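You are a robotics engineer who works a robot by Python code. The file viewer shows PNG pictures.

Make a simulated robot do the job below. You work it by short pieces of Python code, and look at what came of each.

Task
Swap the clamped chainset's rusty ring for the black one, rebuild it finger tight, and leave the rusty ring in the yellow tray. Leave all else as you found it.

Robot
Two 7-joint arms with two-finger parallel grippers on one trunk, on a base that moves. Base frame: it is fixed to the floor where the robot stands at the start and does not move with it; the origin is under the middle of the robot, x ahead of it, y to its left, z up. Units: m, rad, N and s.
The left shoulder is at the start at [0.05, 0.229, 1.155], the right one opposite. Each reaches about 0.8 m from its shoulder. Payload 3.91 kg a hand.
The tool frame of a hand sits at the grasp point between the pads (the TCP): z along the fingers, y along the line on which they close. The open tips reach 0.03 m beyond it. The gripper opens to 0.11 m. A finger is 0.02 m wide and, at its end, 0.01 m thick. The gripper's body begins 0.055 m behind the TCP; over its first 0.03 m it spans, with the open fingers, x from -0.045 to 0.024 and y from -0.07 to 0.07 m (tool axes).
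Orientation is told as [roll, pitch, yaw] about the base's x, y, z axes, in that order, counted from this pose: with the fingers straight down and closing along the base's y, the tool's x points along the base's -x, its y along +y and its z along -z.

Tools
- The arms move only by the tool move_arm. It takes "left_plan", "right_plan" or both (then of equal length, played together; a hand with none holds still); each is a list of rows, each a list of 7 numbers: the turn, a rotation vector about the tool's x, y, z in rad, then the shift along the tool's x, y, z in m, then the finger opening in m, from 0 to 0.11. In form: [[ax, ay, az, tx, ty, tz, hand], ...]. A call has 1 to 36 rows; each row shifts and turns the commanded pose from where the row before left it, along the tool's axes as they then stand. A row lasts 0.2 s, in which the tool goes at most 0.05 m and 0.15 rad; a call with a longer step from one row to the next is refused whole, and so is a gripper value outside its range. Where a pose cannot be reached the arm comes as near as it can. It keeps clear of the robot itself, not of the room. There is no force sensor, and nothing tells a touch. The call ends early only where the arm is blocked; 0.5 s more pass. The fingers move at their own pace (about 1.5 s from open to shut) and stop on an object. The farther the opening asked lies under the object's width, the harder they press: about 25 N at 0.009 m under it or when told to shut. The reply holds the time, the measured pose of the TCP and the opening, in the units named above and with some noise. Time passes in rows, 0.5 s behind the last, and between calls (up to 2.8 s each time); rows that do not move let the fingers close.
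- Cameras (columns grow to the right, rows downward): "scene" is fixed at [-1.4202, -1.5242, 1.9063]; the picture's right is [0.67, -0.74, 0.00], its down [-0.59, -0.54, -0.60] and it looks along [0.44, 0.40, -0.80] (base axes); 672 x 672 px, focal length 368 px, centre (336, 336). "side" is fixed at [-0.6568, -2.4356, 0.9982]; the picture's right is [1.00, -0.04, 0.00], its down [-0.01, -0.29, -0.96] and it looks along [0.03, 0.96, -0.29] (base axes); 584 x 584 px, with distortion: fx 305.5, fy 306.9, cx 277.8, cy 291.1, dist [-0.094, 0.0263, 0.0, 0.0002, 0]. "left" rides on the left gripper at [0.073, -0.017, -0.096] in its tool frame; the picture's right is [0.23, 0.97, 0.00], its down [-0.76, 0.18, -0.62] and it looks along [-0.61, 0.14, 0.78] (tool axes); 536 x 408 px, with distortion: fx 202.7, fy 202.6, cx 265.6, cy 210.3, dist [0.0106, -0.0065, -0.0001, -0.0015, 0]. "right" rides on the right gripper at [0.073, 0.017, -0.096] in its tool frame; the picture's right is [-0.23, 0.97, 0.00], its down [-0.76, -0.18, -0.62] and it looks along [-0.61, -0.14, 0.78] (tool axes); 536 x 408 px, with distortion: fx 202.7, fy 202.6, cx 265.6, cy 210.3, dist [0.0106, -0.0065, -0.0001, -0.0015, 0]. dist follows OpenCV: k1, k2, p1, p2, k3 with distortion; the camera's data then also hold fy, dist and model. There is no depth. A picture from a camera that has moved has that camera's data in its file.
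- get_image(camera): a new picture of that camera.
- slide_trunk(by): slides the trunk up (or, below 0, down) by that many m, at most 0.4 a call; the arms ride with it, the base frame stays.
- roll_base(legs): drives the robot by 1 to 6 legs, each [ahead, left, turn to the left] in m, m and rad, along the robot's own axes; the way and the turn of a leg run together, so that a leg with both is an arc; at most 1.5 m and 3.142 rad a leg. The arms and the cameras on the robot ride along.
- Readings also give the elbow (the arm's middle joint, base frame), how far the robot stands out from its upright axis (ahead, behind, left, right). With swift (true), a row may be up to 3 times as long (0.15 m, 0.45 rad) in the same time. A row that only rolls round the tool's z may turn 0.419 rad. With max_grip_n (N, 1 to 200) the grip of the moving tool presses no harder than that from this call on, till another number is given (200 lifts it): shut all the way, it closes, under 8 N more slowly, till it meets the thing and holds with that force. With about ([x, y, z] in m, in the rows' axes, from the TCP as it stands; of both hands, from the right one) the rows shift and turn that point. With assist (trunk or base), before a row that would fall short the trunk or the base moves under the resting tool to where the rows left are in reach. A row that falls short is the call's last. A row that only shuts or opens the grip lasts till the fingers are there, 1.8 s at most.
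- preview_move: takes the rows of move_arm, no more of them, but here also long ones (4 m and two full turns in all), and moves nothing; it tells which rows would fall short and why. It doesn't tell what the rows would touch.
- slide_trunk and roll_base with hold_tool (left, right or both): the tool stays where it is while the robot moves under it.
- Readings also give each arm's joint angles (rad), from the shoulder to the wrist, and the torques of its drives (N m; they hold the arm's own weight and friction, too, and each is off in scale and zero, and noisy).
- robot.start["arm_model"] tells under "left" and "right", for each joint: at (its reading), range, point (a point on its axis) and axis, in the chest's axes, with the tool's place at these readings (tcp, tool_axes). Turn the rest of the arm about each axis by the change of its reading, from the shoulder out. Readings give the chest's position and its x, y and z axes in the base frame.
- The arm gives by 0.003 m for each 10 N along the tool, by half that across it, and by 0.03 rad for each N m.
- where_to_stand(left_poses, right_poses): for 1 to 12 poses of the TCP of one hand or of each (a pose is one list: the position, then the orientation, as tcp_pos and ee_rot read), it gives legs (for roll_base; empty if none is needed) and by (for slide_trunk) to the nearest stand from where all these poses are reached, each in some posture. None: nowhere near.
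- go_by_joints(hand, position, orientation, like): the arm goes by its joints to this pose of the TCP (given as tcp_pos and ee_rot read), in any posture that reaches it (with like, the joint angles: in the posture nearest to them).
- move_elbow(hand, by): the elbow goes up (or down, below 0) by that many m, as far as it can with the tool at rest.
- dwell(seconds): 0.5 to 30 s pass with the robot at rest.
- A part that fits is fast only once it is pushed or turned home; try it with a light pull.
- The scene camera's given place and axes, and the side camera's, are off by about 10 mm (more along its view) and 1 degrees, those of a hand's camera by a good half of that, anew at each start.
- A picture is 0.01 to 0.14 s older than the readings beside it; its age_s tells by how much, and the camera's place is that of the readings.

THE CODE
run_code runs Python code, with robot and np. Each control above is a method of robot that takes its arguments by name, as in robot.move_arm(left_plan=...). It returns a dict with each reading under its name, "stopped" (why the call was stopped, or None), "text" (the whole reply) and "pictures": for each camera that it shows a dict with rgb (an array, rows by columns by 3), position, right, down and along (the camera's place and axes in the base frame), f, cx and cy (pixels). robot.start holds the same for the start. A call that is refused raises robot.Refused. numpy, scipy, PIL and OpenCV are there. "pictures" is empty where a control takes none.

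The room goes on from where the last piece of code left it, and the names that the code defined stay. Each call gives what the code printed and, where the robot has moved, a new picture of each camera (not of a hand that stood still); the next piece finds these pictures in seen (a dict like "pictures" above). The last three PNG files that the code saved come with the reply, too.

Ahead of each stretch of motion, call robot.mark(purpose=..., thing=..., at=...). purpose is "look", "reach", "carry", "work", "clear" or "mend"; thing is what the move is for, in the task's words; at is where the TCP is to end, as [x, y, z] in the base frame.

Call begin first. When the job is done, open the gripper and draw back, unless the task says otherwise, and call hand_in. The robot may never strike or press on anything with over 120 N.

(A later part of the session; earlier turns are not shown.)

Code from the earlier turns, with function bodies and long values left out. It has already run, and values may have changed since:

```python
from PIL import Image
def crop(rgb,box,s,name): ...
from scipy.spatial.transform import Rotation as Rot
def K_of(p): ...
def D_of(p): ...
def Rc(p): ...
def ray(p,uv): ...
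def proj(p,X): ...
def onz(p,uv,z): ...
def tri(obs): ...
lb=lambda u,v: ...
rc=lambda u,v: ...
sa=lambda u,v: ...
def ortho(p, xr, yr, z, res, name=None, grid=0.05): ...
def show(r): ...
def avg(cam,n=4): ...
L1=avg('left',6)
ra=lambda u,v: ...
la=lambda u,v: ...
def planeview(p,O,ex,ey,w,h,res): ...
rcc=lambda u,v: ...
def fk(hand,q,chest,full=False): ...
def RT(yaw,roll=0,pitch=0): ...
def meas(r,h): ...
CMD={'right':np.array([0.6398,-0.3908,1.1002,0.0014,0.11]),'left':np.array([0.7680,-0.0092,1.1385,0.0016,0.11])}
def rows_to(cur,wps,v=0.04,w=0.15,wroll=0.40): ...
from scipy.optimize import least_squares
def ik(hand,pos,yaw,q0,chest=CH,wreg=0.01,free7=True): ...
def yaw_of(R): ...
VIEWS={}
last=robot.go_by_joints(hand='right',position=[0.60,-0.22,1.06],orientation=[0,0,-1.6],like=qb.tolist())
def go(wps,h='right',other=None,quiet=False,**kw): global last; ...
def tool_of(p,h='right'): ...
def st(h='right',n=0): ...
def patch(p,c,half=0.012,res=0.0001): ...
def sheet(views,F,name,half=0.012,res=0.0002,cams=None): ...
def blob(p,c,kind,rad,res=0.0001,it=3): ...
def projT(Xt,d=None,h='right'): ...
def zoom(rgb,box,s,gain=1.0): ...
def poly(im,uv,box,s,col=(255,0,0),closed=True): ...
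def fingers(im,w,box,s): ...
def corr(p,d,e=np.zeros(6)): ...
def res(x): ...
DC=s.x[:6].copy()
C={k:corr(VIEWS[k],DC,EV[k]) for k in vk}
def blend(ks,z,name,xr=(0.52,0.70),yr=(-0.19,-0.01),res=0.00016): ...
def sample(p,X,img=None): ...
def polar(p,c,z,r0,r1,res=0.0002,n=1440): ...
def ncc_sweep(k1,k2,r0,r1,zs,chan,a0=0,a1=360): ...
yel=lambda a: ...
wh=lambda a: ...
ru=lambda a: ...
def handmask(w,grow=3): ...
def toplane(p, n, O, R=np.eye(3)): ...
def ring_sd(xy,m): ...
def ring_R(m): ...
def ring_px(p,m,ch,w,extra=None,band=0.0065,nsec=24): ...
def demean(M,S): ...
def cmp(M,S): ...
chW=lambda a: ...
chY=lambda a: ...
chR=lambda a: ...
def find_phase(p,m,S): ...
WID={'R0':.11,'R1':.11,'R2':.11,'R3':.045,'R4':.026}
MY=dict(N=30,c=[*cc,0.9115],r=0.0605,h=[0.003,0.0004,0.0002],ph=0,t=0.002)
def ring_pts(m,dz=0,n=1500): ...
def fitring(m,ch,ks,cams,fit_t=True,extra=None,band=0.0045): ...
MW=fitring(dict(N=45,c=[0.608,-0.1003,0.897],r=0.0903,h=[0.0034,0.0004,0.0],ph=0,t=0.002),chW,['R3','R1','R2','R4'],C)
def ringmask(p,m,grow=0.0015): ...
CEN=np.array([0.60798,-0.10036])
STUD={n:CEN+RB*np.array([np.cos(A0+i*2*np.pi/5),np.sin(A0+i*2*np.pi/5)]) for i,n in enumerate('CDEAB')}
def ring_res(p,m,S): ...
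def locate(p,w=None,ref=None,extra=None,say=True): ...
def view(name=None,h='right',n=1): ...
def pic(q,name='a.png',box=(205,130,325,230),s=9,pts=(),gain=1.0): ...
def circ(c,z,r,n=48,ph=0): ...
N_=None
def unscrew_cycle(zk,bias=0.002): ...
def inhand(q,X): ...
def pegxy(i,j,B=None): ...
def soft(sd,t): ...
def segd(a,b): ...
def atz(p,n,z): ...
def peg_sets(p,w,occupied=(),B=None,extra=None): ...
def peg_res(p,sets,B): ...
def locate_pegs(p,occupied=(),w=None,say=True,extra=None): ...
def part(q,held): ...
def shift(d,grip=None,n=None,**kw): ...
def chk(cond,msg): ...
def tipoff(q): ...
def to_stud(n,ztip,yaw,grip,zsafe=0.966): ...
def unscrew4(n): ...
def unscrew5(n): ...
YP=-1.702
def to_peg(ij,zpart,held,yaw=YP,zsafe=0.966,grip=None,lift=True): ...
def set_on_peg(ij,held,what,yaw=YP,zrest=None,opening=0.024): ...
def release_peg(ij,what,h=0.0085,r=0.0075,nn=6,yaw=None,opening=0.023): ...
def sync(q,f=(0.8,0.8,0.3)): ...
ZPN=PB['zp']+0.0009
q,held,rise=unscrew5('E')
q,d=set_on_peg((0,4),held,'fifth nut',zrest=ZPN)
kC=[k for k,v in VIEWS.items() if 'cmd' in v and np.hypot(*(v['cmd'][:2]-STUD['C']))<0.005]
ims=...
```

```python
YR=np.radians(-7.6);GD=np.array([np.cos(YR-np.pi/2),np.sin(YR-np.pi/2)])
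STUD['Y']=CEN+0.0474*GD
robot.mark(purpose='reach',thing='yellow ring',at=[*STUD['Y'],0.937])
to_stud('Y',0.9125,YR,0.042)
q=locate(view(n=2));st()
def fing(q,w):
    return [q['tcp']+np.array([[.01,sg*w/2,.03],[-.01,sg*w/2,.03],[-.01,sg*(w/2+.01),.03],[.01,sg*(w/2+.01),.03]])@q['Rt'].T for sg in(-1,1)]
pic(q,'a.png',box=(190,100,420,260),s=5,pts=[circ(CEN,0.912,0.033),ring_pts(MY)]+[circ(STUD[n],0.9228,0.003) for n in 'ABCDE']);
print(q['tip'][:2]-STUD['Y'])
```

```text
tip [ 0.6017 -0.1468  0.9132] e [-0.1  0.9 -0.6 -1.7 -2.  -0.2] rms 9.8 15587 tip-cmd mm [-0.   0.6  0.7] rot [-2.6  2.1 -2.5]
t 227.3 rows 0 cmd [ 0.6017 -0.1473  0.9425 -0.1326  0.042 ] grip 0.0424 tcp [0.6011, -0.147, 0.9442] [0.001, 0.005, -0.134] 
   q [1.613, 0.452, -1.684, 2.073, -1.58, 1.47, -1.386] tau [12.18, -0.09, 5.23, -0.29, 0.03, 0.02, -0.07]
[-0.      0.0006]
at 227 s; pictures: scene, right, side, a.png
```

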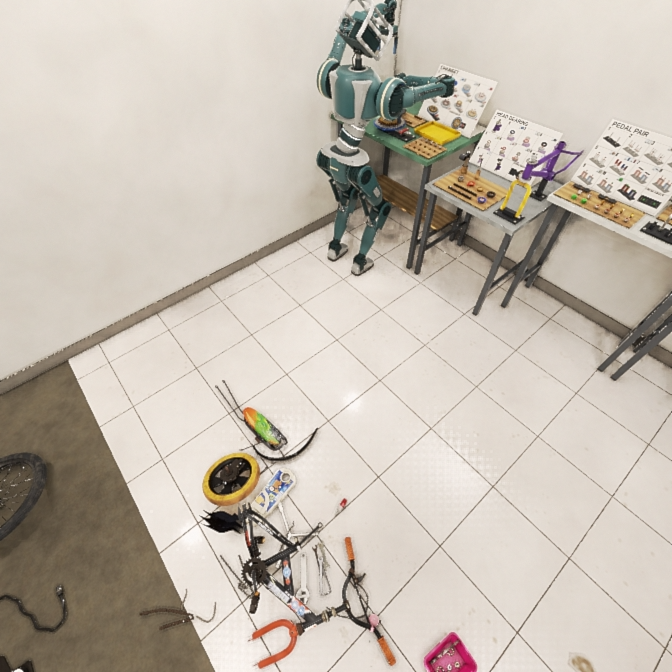

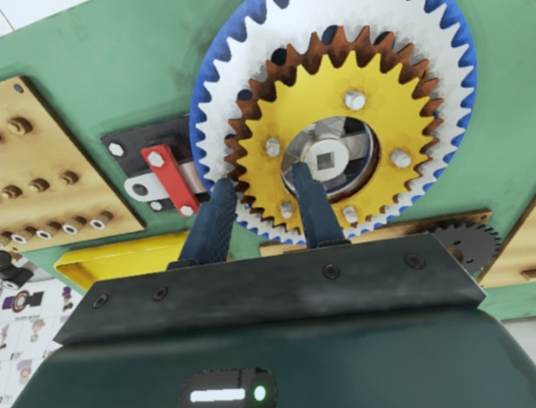

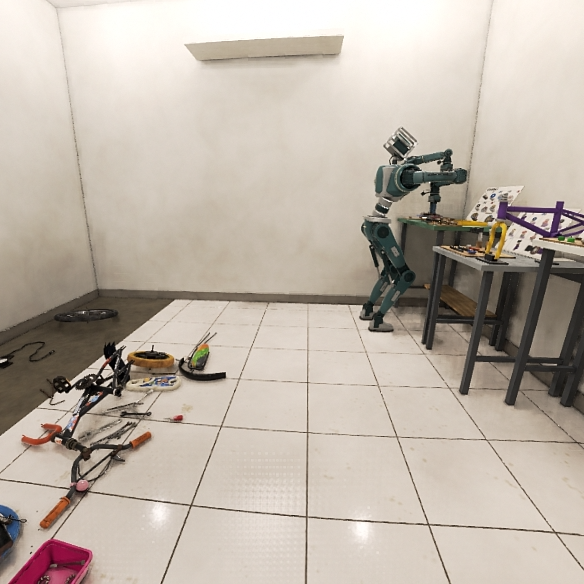

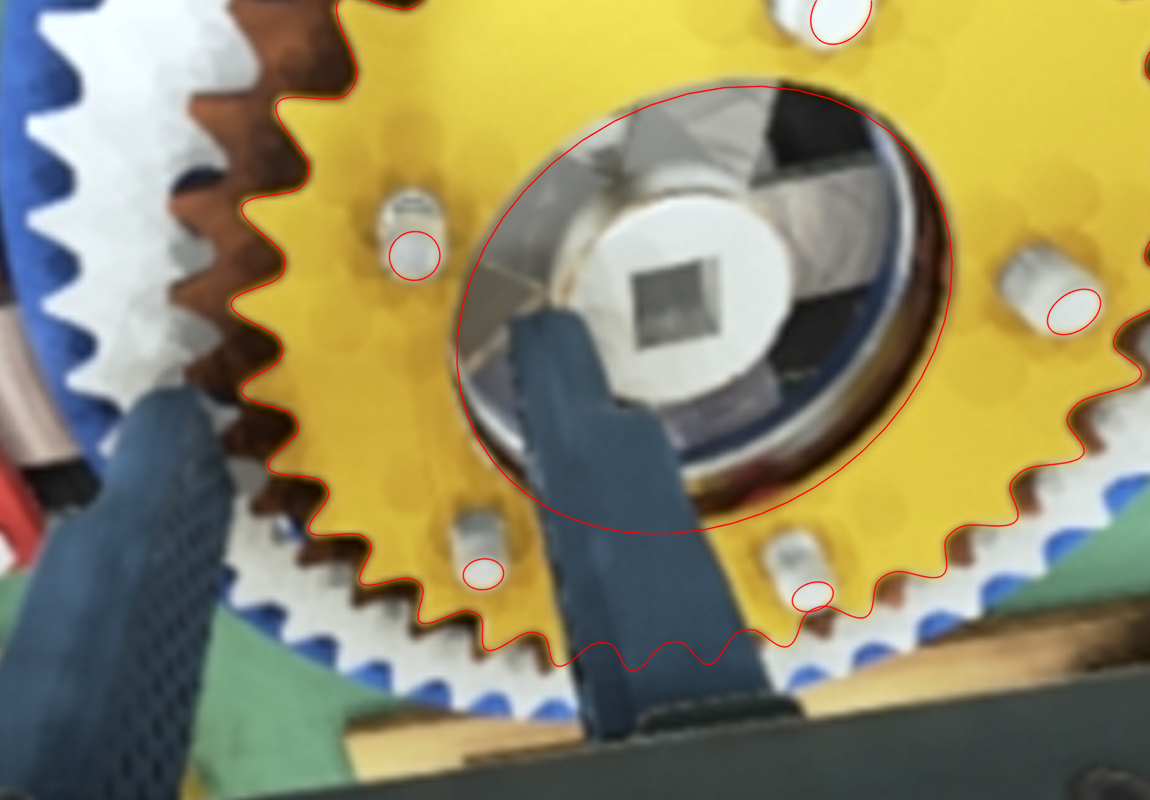

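```python
STUD['Y']=CEN+0.0478*GD
d=np.r_[STUD['Y'],0.9070]-q['tip']
c=CMD['right']
go([[*(c[:3]+d),N_,0.038,{'n':2}],[N_,N_,N_,N_,0.0,{'n':1}]])
def fit_in(q,m,ch,w,extra=None,tilt=True,say=True,band=0.0048,its=3):
    m=dict(m);m.setdefault('tilt',(0,0))
    for it in range(its):
        S=ring_px(q,m,ch,w,extra=extra,band=band)
        x0=np.r_[m['c'],m['ph'],m['tilt']]
        un=lambda x:dict(m,c=list(x[:3]),ph=x[3],tilt=tuple(x[4:6]))
        s=least_squares(lambda x:np.r_[ring_res(q,un(x),S)/15,x[4:6]/(0.1 if tilt else 1e-4)],x0,x_scale=[1e-3]*3+[1e-2]*3,loss='soft_l1');m=un(s.x)
    m['rms']=np.std(s.fun)*15
    if say: print('ring c',np.array(m['c']),'ph deg',round(np.degrees(m['ph']),2),'tilt mrad',np.round(np.array(m['tilt'])*1e3,1),'rms',round(m['rms'],1))
    return m
REF=[(MW,chW)]
q=locate(view(n=2));mY=fit_in(q,MY,chY,last['right_grip_width']);print(MY['c'],np.degrees(MY['ph']))
pic(q,'a.png',box=(190,100,420,260),s=5,pts=[ring_pts(mY)]+[circ(STUD[n],0.9228,0.003) for n in 'ABCDE']);
```

```text
t 228.5 rows 3 cmd [ 0.6017 -0.1483  0.9363 -0.1326  0.    ] grip 0.0312 tcp [0.6, -0.1478, 0.9378] [0.001, 0.005, -0.134] 
   q [1.602, 0.456, -1.693, 2.075, -1.595, 1.461, -1.386] tau [12.31, -0.06, 4.95, -0.37, 0.08, 0.1, -0.06]
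tip [ 0.6014 -0.148   0.9072] e [-0.3 -0.9  0.4 -2.6 -2.2 -1.8] rms 12.1 8095 tip-cmd mm [-0.3  0.3  0.9] rot [-3.3  2.8 -2.7]
ring c [ 0.6079 -0.1008  0.9116] ph deg 4.54 tilt mrad [0.8 0.9] rms 7.7
[np.float64(0.6079751269278687), np.float64(-0.10035305120753578), np.float64(0.9116692217395959)] 4.480112774380771
at 229 s; pictures: scene, right, side, a.png
```

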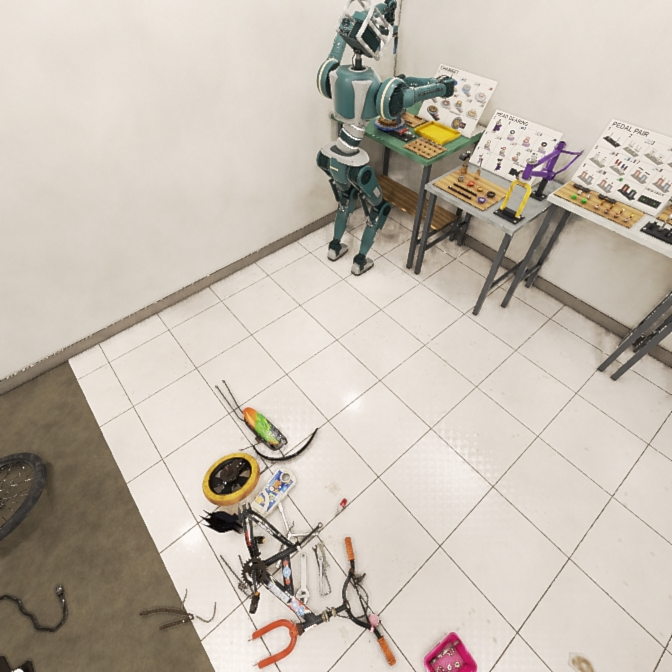

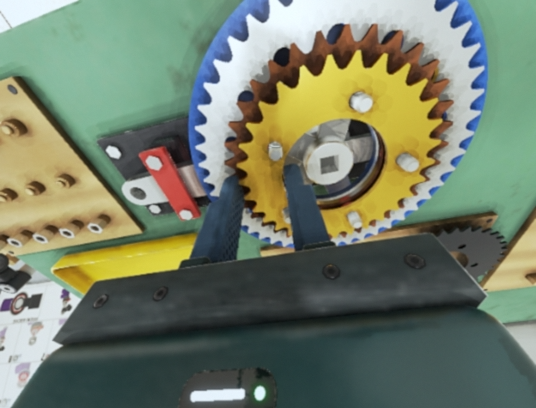

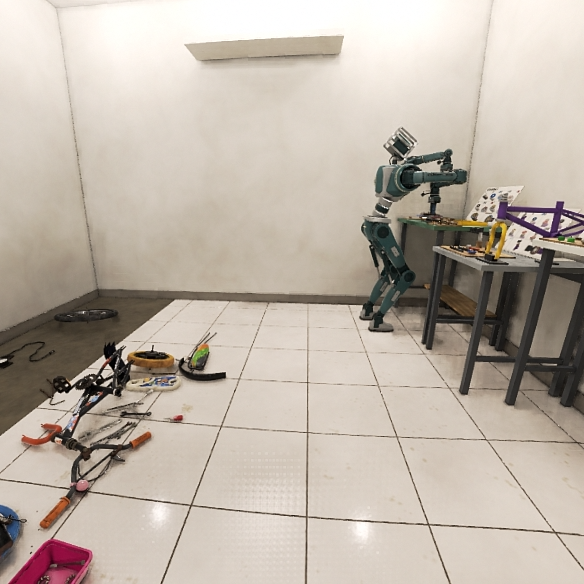

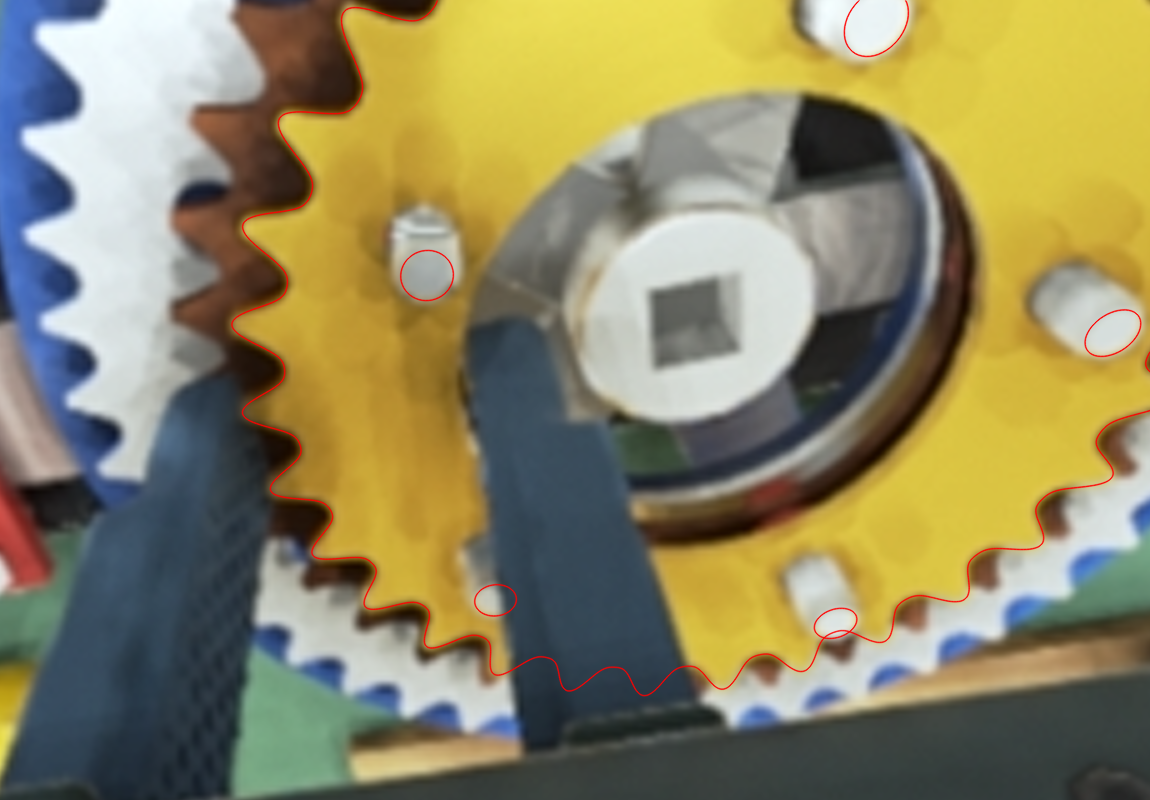

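```python
def ring_to_tool(q,m):
    R=ring_R(m)@Rot.from_rotvec([0,0,m['ph']]).as_matrix();return (q['Rt'].T@(np.array(m['c'])-q['tcp']),q['Rt'].T@R)
def ring_from_tool(q,m,H):
    R=q['Rt']@H[1];z=R[:,2];tl=np.cross([0,0,1],z);Rt_=Rot.from_rotvec(tl).as_matrix();Rz=Rt_.T@R
    return dict(m,c=list(q['tcp']+q['Rt']@H[0]),tilt=(tl[0],tl[1]),ph=np.arctan2(Rz[1,0],Rz[0,0]))
def look_held(m,H,ch,n=1,ref=None,loc=True):
    p=view(n=n);q=corr(p,DC);w=last['right_grip_width']
    m1=fit_in(q,ring_from_tool(q,m,H),ch,w,say=False);H1=ring_to_tool(q,m1)
    if loc: q=locate(p,extra=ringmask(q,m1,0.003),ref=ref)
    m1=ring_from_tool(q,m1,H1)
    print('ring c',np.array(m1['c']),'ph deg',round(np.degrees(m1['ph']),2),'tilt mrad',np.round(np.array(m1['tilt'])*1e3,1),'rms',round(m1['rms'],1),'slip mm',np.round((H1[0]-H[0])*1e3,2))
    return q,m1,H1
HY=ring_to_tool(q,mY);HY0=HY
robot.mark(purpose='carry',thing='yellow ring to the free rack',at=[0.791,-0.198,0.899])
shift([0,0.0002,0.007],n=3)
q,mY,HY=look_held(MY,HY,chY)
```

```text
t 229.4 rows 3 cmd [ 0.6017 -0.1481  0.9433 -0.1326  0.    ] grip 0.0312 tcp [0.6014, -0.1473, 0.9449] [-0.001, 0.005, -0.134] 
   q [1.613, 0.456, -1.682, 2.077, -1.58, 1.471, -1.386] tau [13.14, 0.04, 5.67, -0.26, 0.17, 0.07, -0.06]
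tip [ 0.6013 -0.1479  0.9135] e [ 0.6 -0.   1.1 -4.7 -0.1 -0.9] rms 11.3 7684 tip-cmd mm [-0.4  0.2  0.2] rot [-4.4  2.9 -2.5]
ring c [ 0.6078 -0.1008  0.9178] ph deg 4.56 tilt mrad [-0.6  3. ] rms 7.8 slip mm [0.03 0.   0.1 ]
at 229 s; pictures: scene, right, side
```

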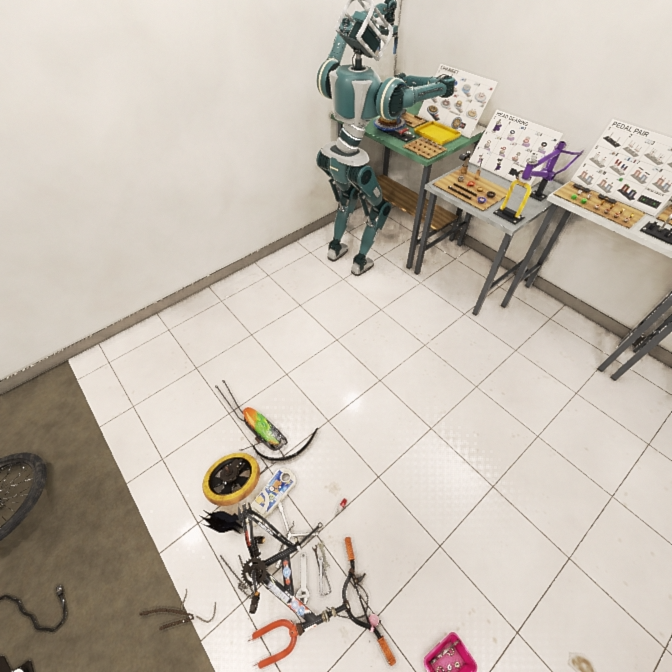

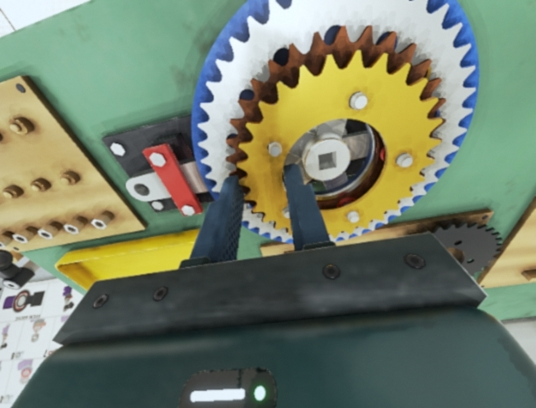

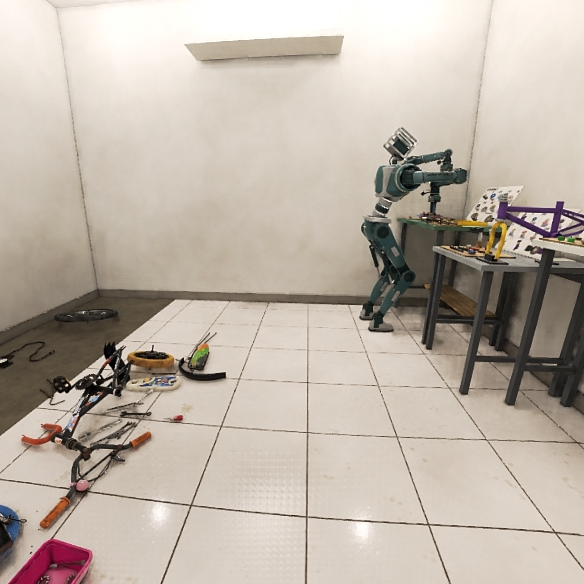

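```python
chK=lambda a:-a[...,1]
MK=dict(N=35,c=[0.8225,0.014,0.872],r=0.0701,h=[0.0034,0.0005,-0.00006],ph=0,t=0.0)
for k in('R4','Ca'):
    S=ring_px(C[k],MK,chK,WID[k],band=0.006);MK['ph']=find_phase(C[k],MK,S)
MK=fitring(MK,chK,['Ca','R4','R1'],C,band=0.005)
pic(C['Ca'],'a.png',box=(0,90,200,260),s=6,pts=[ring_pts(MK)])
RK=np.array([0.797,-0.151])
off_=np.array(mY['c'])-CMD['right'][:3]
t_=np.r_[RK,0.881]-off_;print(t_)
go([[N_,N_,0.953,N_,N_,{'n':3}],[N_,N_,0.964,N_,N_,{'n':1}],[0.63,-0.156,0.968,N_,N_,{'n':1}],[t_[0]-0.02,t_[1]+0.004,0.960,N_,N_,{'v':0.035}],[t_[0],t_[1],0.935,N_,N_,{'n':2}],[*t_,N_,N_,{'n':3}]])
q,mY,HY=look_held(MY,HY,chY,loc=False)
ortho(q,(0.70,0.90),(-0.27,0.10),0.870,0.0003,'b.png',0.02);
```

```text
35 [818.6749   9.8762 873.1469  70.5649   2.8311   0.1053  -0.1361 144.2079   4.4005] 14.858806943528837
[ 0.7909 -0.1983  0.9065]
t 232.8 rows 15 cmd [ 0.7909 -0.1983  0.9065 -0.1326  0.    ] grip 0.0311 tcp [0.7869, -0.1986, 0.909] [-0.001, 0.005, -0.134] 
   q [1.527, 0.398, -1.688, 1.356, -1.58, 1.435, -2.046] tau [16.01, 0.02, 5.4, -0.16, -0.03, -0.09, -0.01]
ring c [ 0.7961 -0.1504  0.881 ] ph deg 4.57 tilt mrad [3.8 3.5] rms 6.4 slip mm [-0.2   0.06  0.28]
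at 233 s; pictures: scene, right, side, a.png, b.png
```

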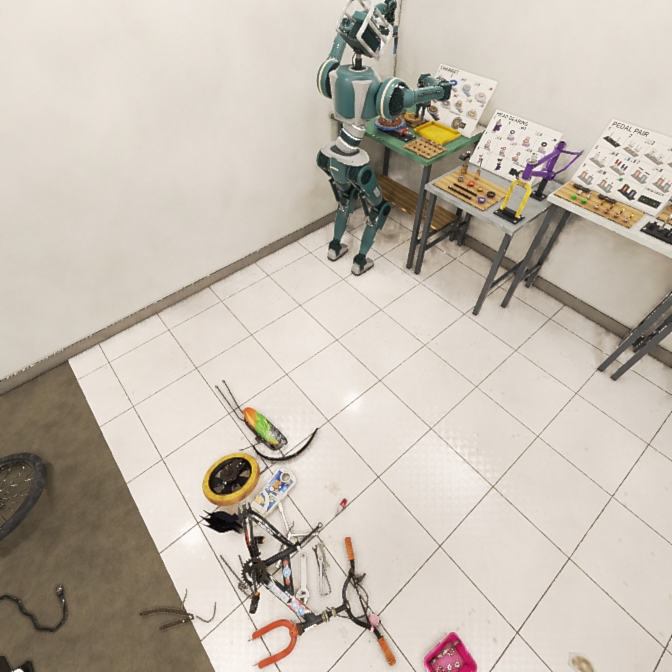

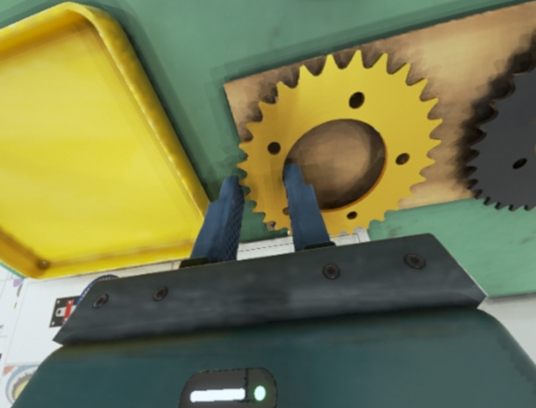

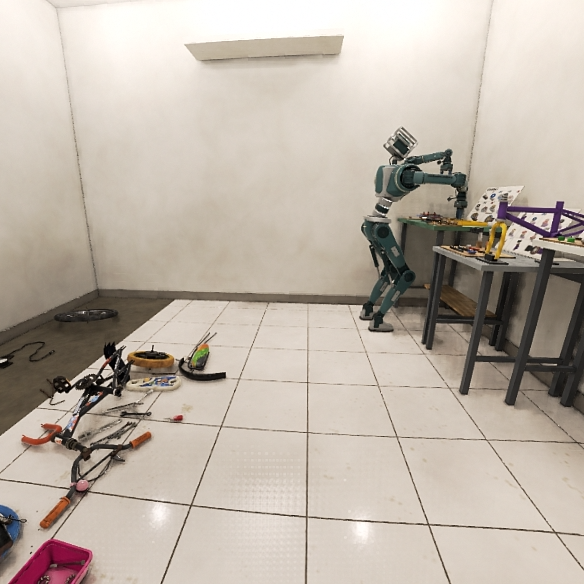

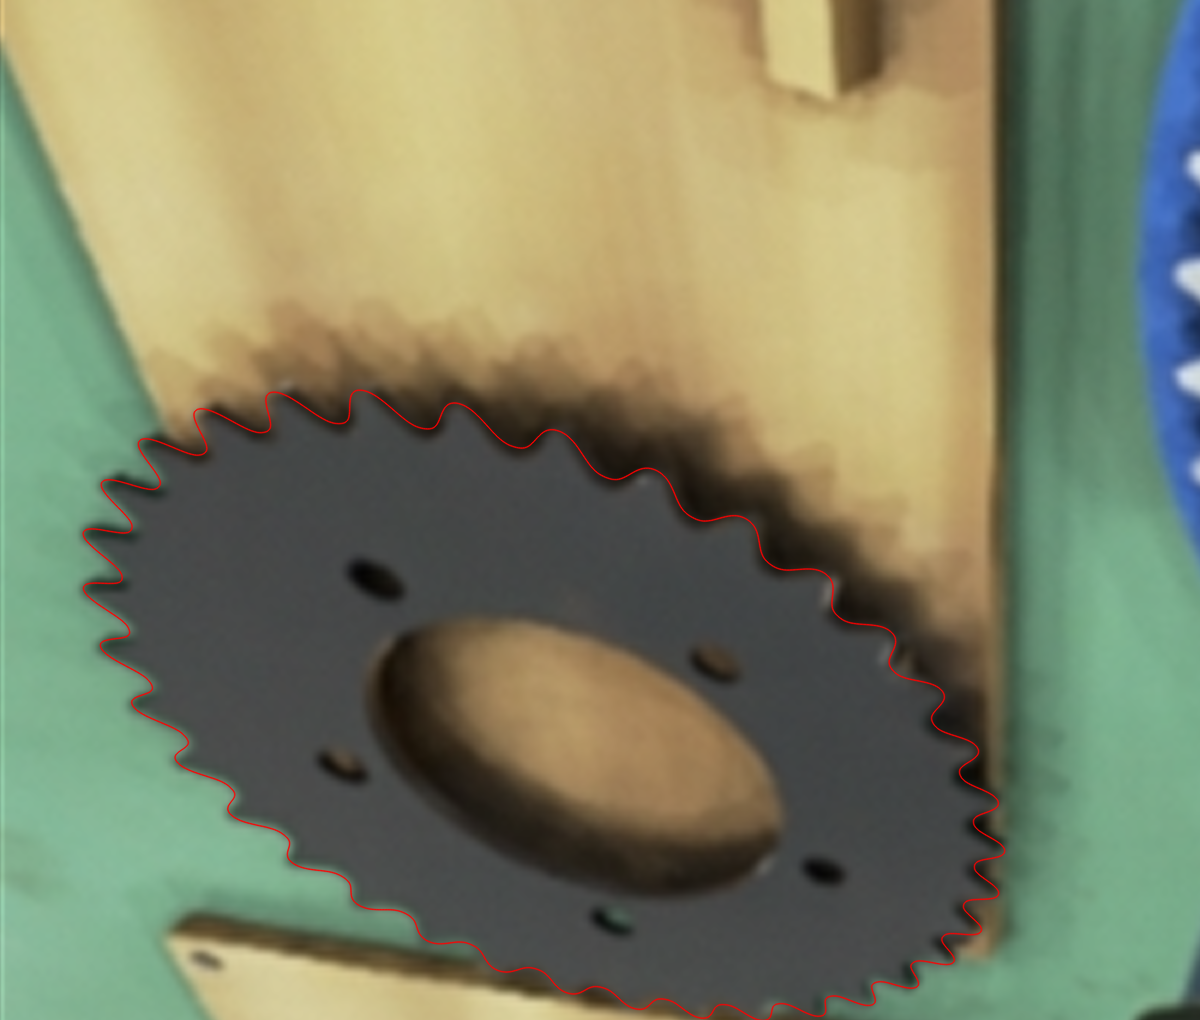

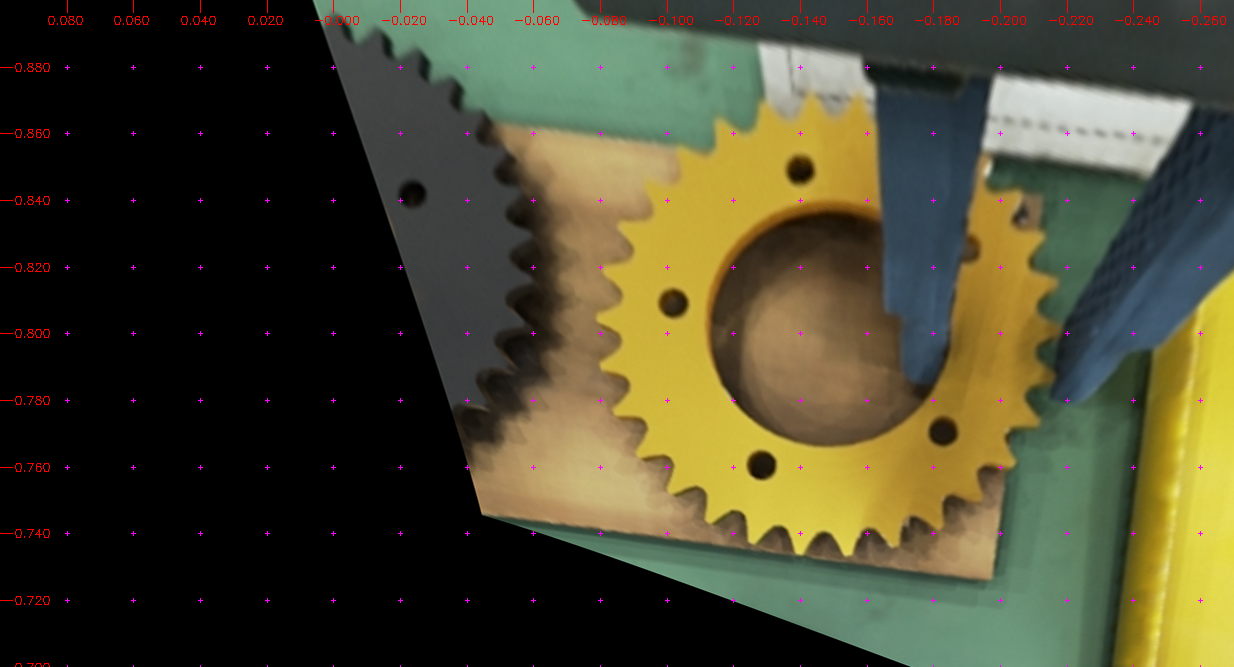

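```python
shift([0.0005,-0.0003,-0.0088],n=3)
q,mY,HY=look_held(MY,HY,chY,loc=False,n=2)
```

```text
t 233.7 rows 3 cmd [ 0.7914 -0.1986  0.8977 -0.1326  0.    ] grip 0.0311 tcp [0.7894, -0.1985, 0.8989] [-0.003, 0.004, -0.133] 
   q [1.511, 0.396, -1.693, 1.347, -1.59, 1.421, -2.049] tau [15.97, -1.1, 5.5, -0.58, -0.03, -0.13, -0.04]
ring c [ 0.7957 -0.1516  0.8729] ph deg 4.61 tilt mrad [3.6 2.7] rms 6.1 slip mm [ 0.06 -0.02 -0.09]
at 234 s; pictures: scene, right, side
```

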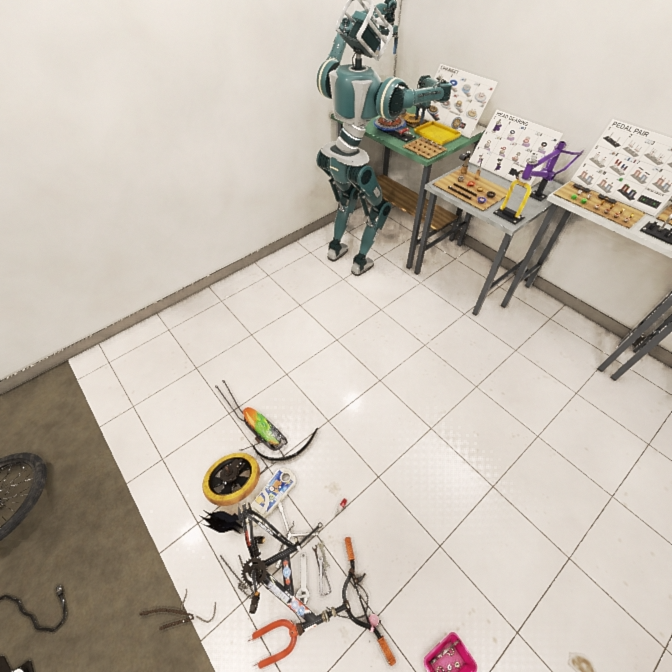

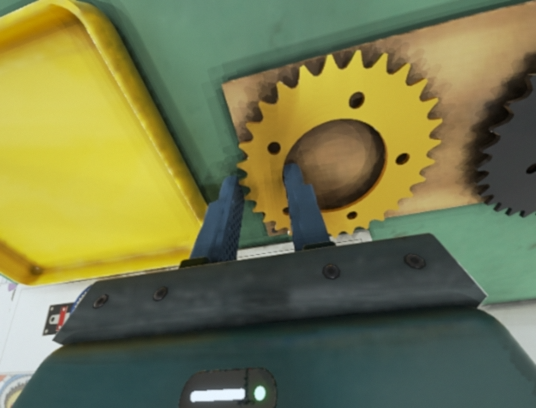

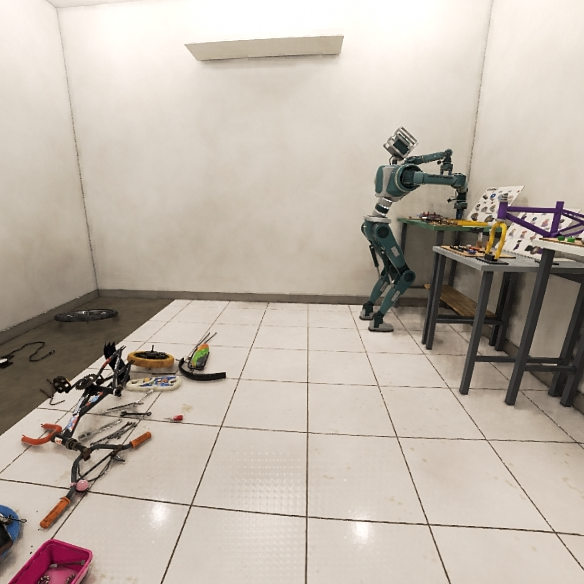

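```python
c=CMD['right'].copy()
robot.mark(purpose='clear',thing='yellow ring on the rack',at=[0.789,-0.198,0.918])
go([[N_,N_,c[2]-0.0007,N_,N_,{'n':1}],[N_,N_,N_,N_,0.041,{'n':1}],[N_,N_,0.918,N_,N_,{'n':1}]])
CY_rack=c.copy()
q=corr(view('Yrack',n=2),DC);mYr=fit_in(q,mY,chY,0.041)
```

```text
t 235.0 rows 3 cmd [ 0.7914 -0.1986  0.918  -0.1326  0.041 ] grip 0.0407 tcp [0.7902, -0.1988, 0.9185] [-0.002, 0.004, -0.133] 
   q [1.543, 0.4, -1.676, 1.354, -1.569, 1.454, -2.051] tau [16.66, 0.11, 5.57, 0.04, 0.08, 0.07, -0.02]
ring c [ 0.7958 -0.15    0.8728] ph deg 4.55 tilt mrad [4.2 3.8] rms 6.2
at 235 s; pictures: scene, right, side
```

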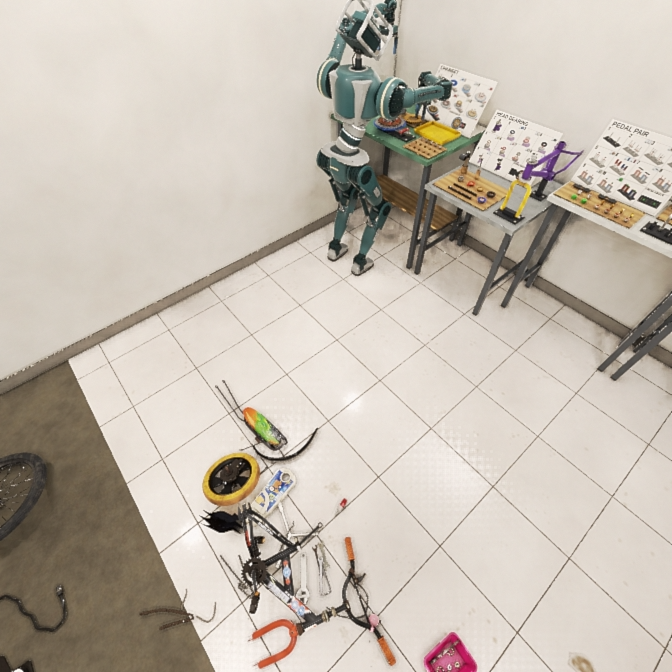

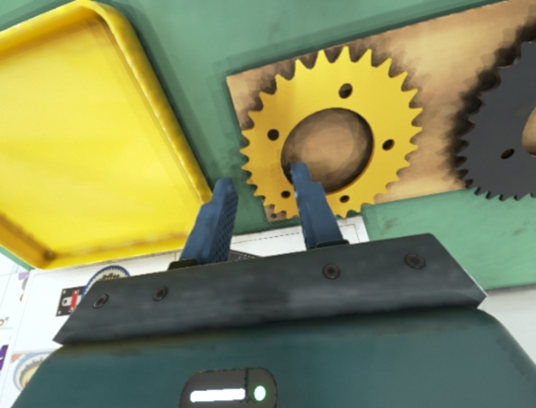

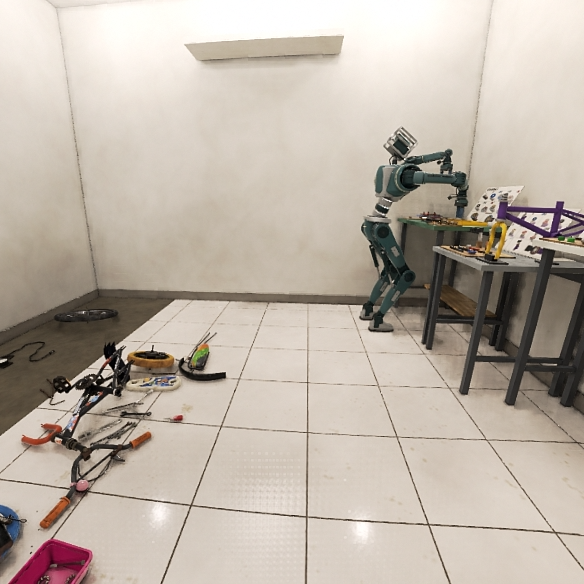

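```python
robot.mark(purpose='reach',thing='first spacer',at=[*STUD['B'],0.936])
go([[0.78,-0.195,0.945,-0.25,0.038,{'n':1}],[0.745,-0.182,0.962,-0.55,0.034,{'n':2}],[*(STUD['B']+[0.004,-0.002]),0.962,YP+0.1,0.025,{'v':0.04}],[*STUD['B'],0.952,YP,0.025,{'n':1}]])
q=locate(view('S1',n=3));C['S1']=q;WID['S1']=0.025
pic(q,'a.png',box=(130,30,370,220),s=5)
ortho(q,(0.525,0.695),(-0.185,-0.015),0.909,0.00015,'b.png',0.02);
```

```text
t 237.9 rows 12 cmd [ 0.6284 -0.1381  0.952  -1.702   0.025 ] grip 0.0248 tcp [0.6259, -0.1387, 0.9533] [0.0, 0.003, -1.699] 
   q [1.665, 0.419, -1.698, 1.976, -1.525, 1.452, 0.108] tau [12.36, -0.52, 5.4, -0.83, -0.07, -0.02, -0.13]
tip [ 0.6266 -0.1387  0.9229] e [ 0.6 -1.  -1.  -1.3  1.4 -1. ] rms 14.0 6175 tip-cmd mm [-1.8 -0.7  0.9] rot [3.2 2.9 1.2]
at 238 s; pictures: scene, right, side, a.png, b.png
```

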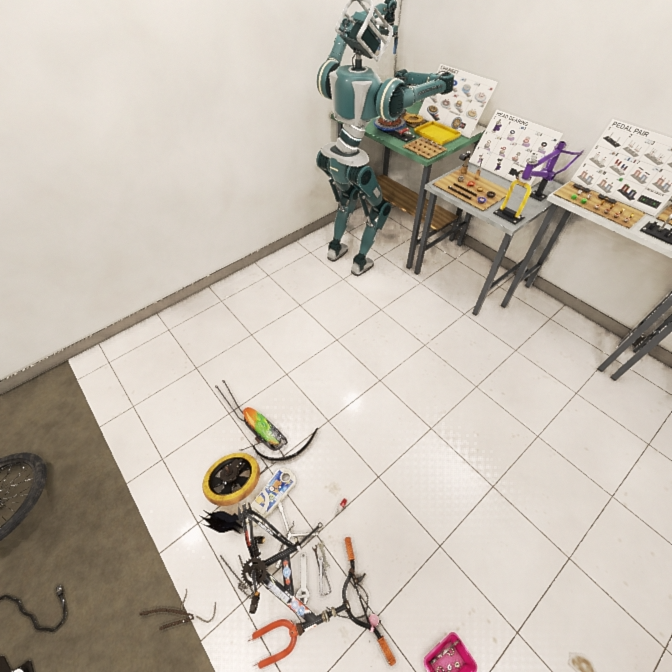

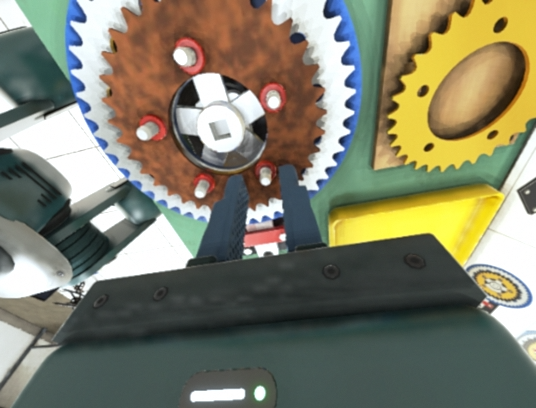

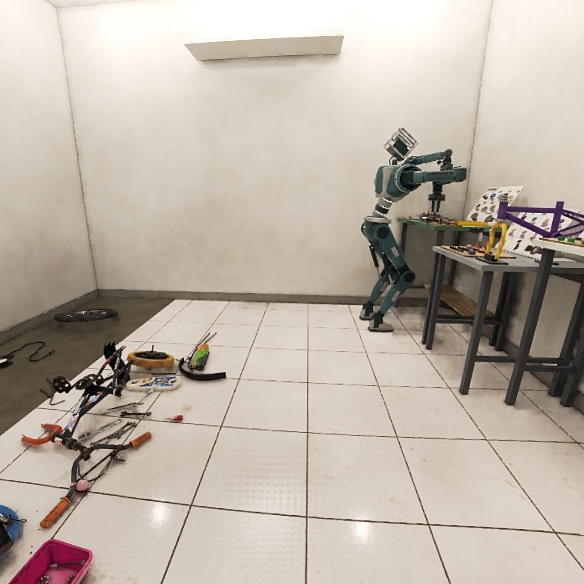

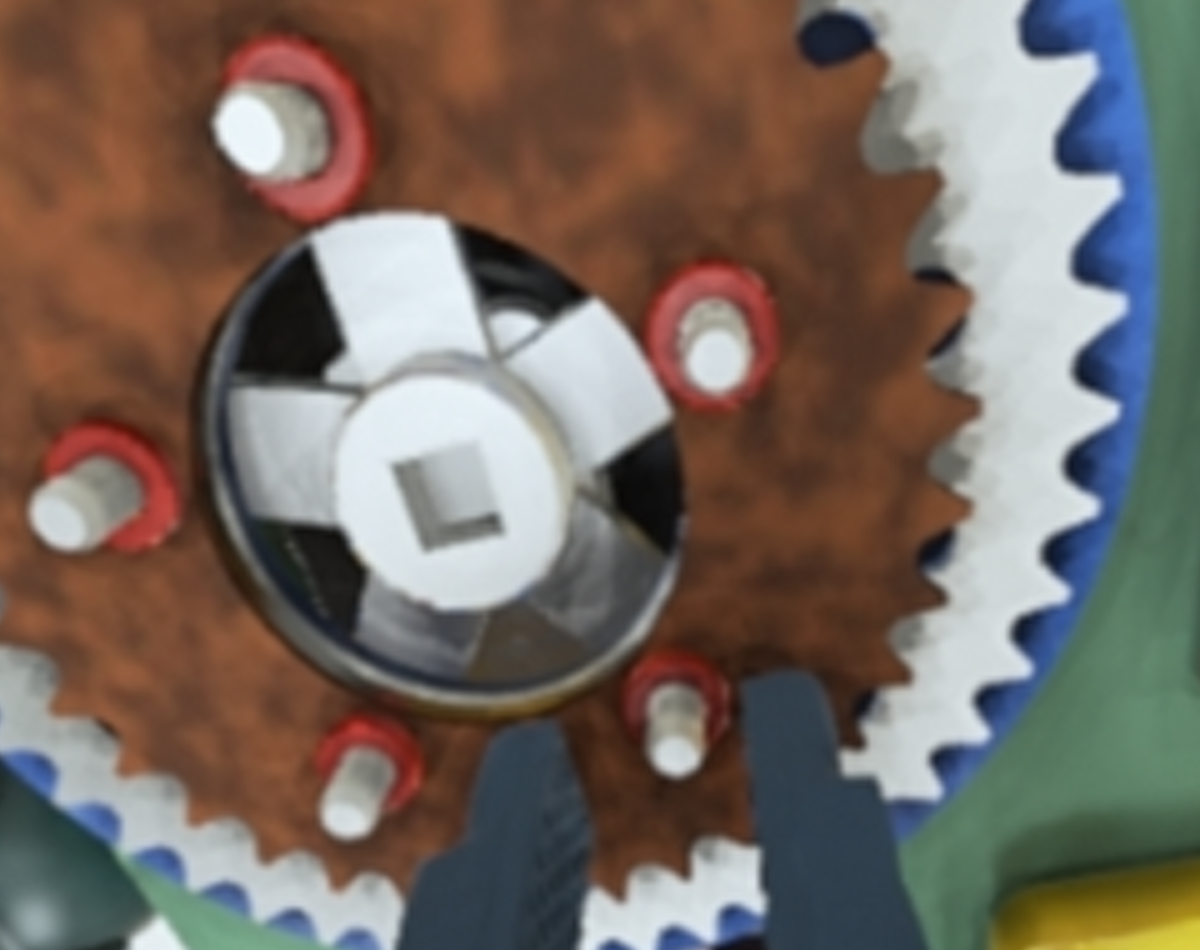

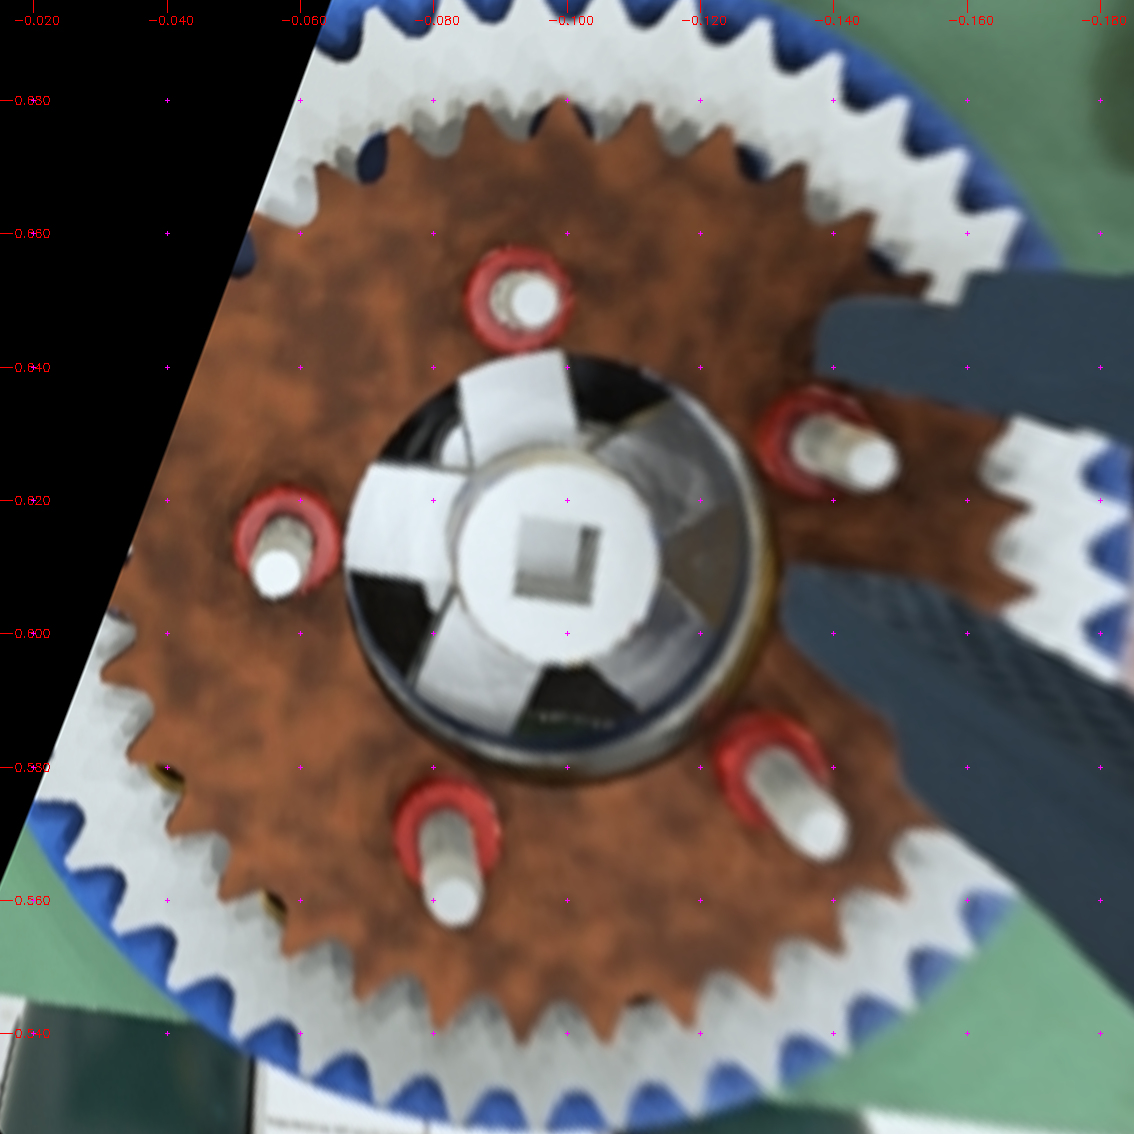

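```python
chR=lambda a:np.clip((a[...,0]-a[...,2])/(a[...,0]+a[...,2]+20),0,0.3)*400
MRu=dict(N=35,c=[*CEN,0.9043],r=0.0701,h=[0.0034,0.0005,-0.00006],ph=0.002,t=0.0)
MRu=fitring(MRu,chR,['S1'],C)
m2=fit_in(C['S1'],dict(MY,N=35,r=0.0700,c=[*CEN,0.9043],ph=0.002),lambda a:-a[...,2],0.025,tilt=False)
pts=[circ(STUD[n],z,0.008) for n in 'ABCDE' for z in(0.9087,0.9045)]
ims=[]
for n in 'ABED':
    u=proj(q,np.r_[STUD[n],0.909]).round().astype(int);b=(u[0]-20,u[1]-20,u[0]+20,u[1]+20)
    ims.append(np.vstack([pic(q,None,box=b,s=8,pts=pts+[circ(STUD[n],0.9228,0.003)],gain=1.3),pic(q,None,box=b,s=8,gain=1.3)]))
Image.fromarray(np.hstack(ims)).save('a.png')
pic(q,'b.png',box=(80,0,340,220),s=5,pts=[ring_pts(MRu),circ(CEN,MRu['c'][2],0.0337)]);
```

```text
35 [ 642.5564  -77.3508 1012.0497   17.6773    0.7943    0.1535    0.0178    1.6272    0.708 ] 14.045292810783709
ring c [ 0.608  -0.1001  0.9044] ph deg 0.12 tilt mrad [-0.  0.] rms 28.5
at 238 s; pictures: a.png, b.png
```

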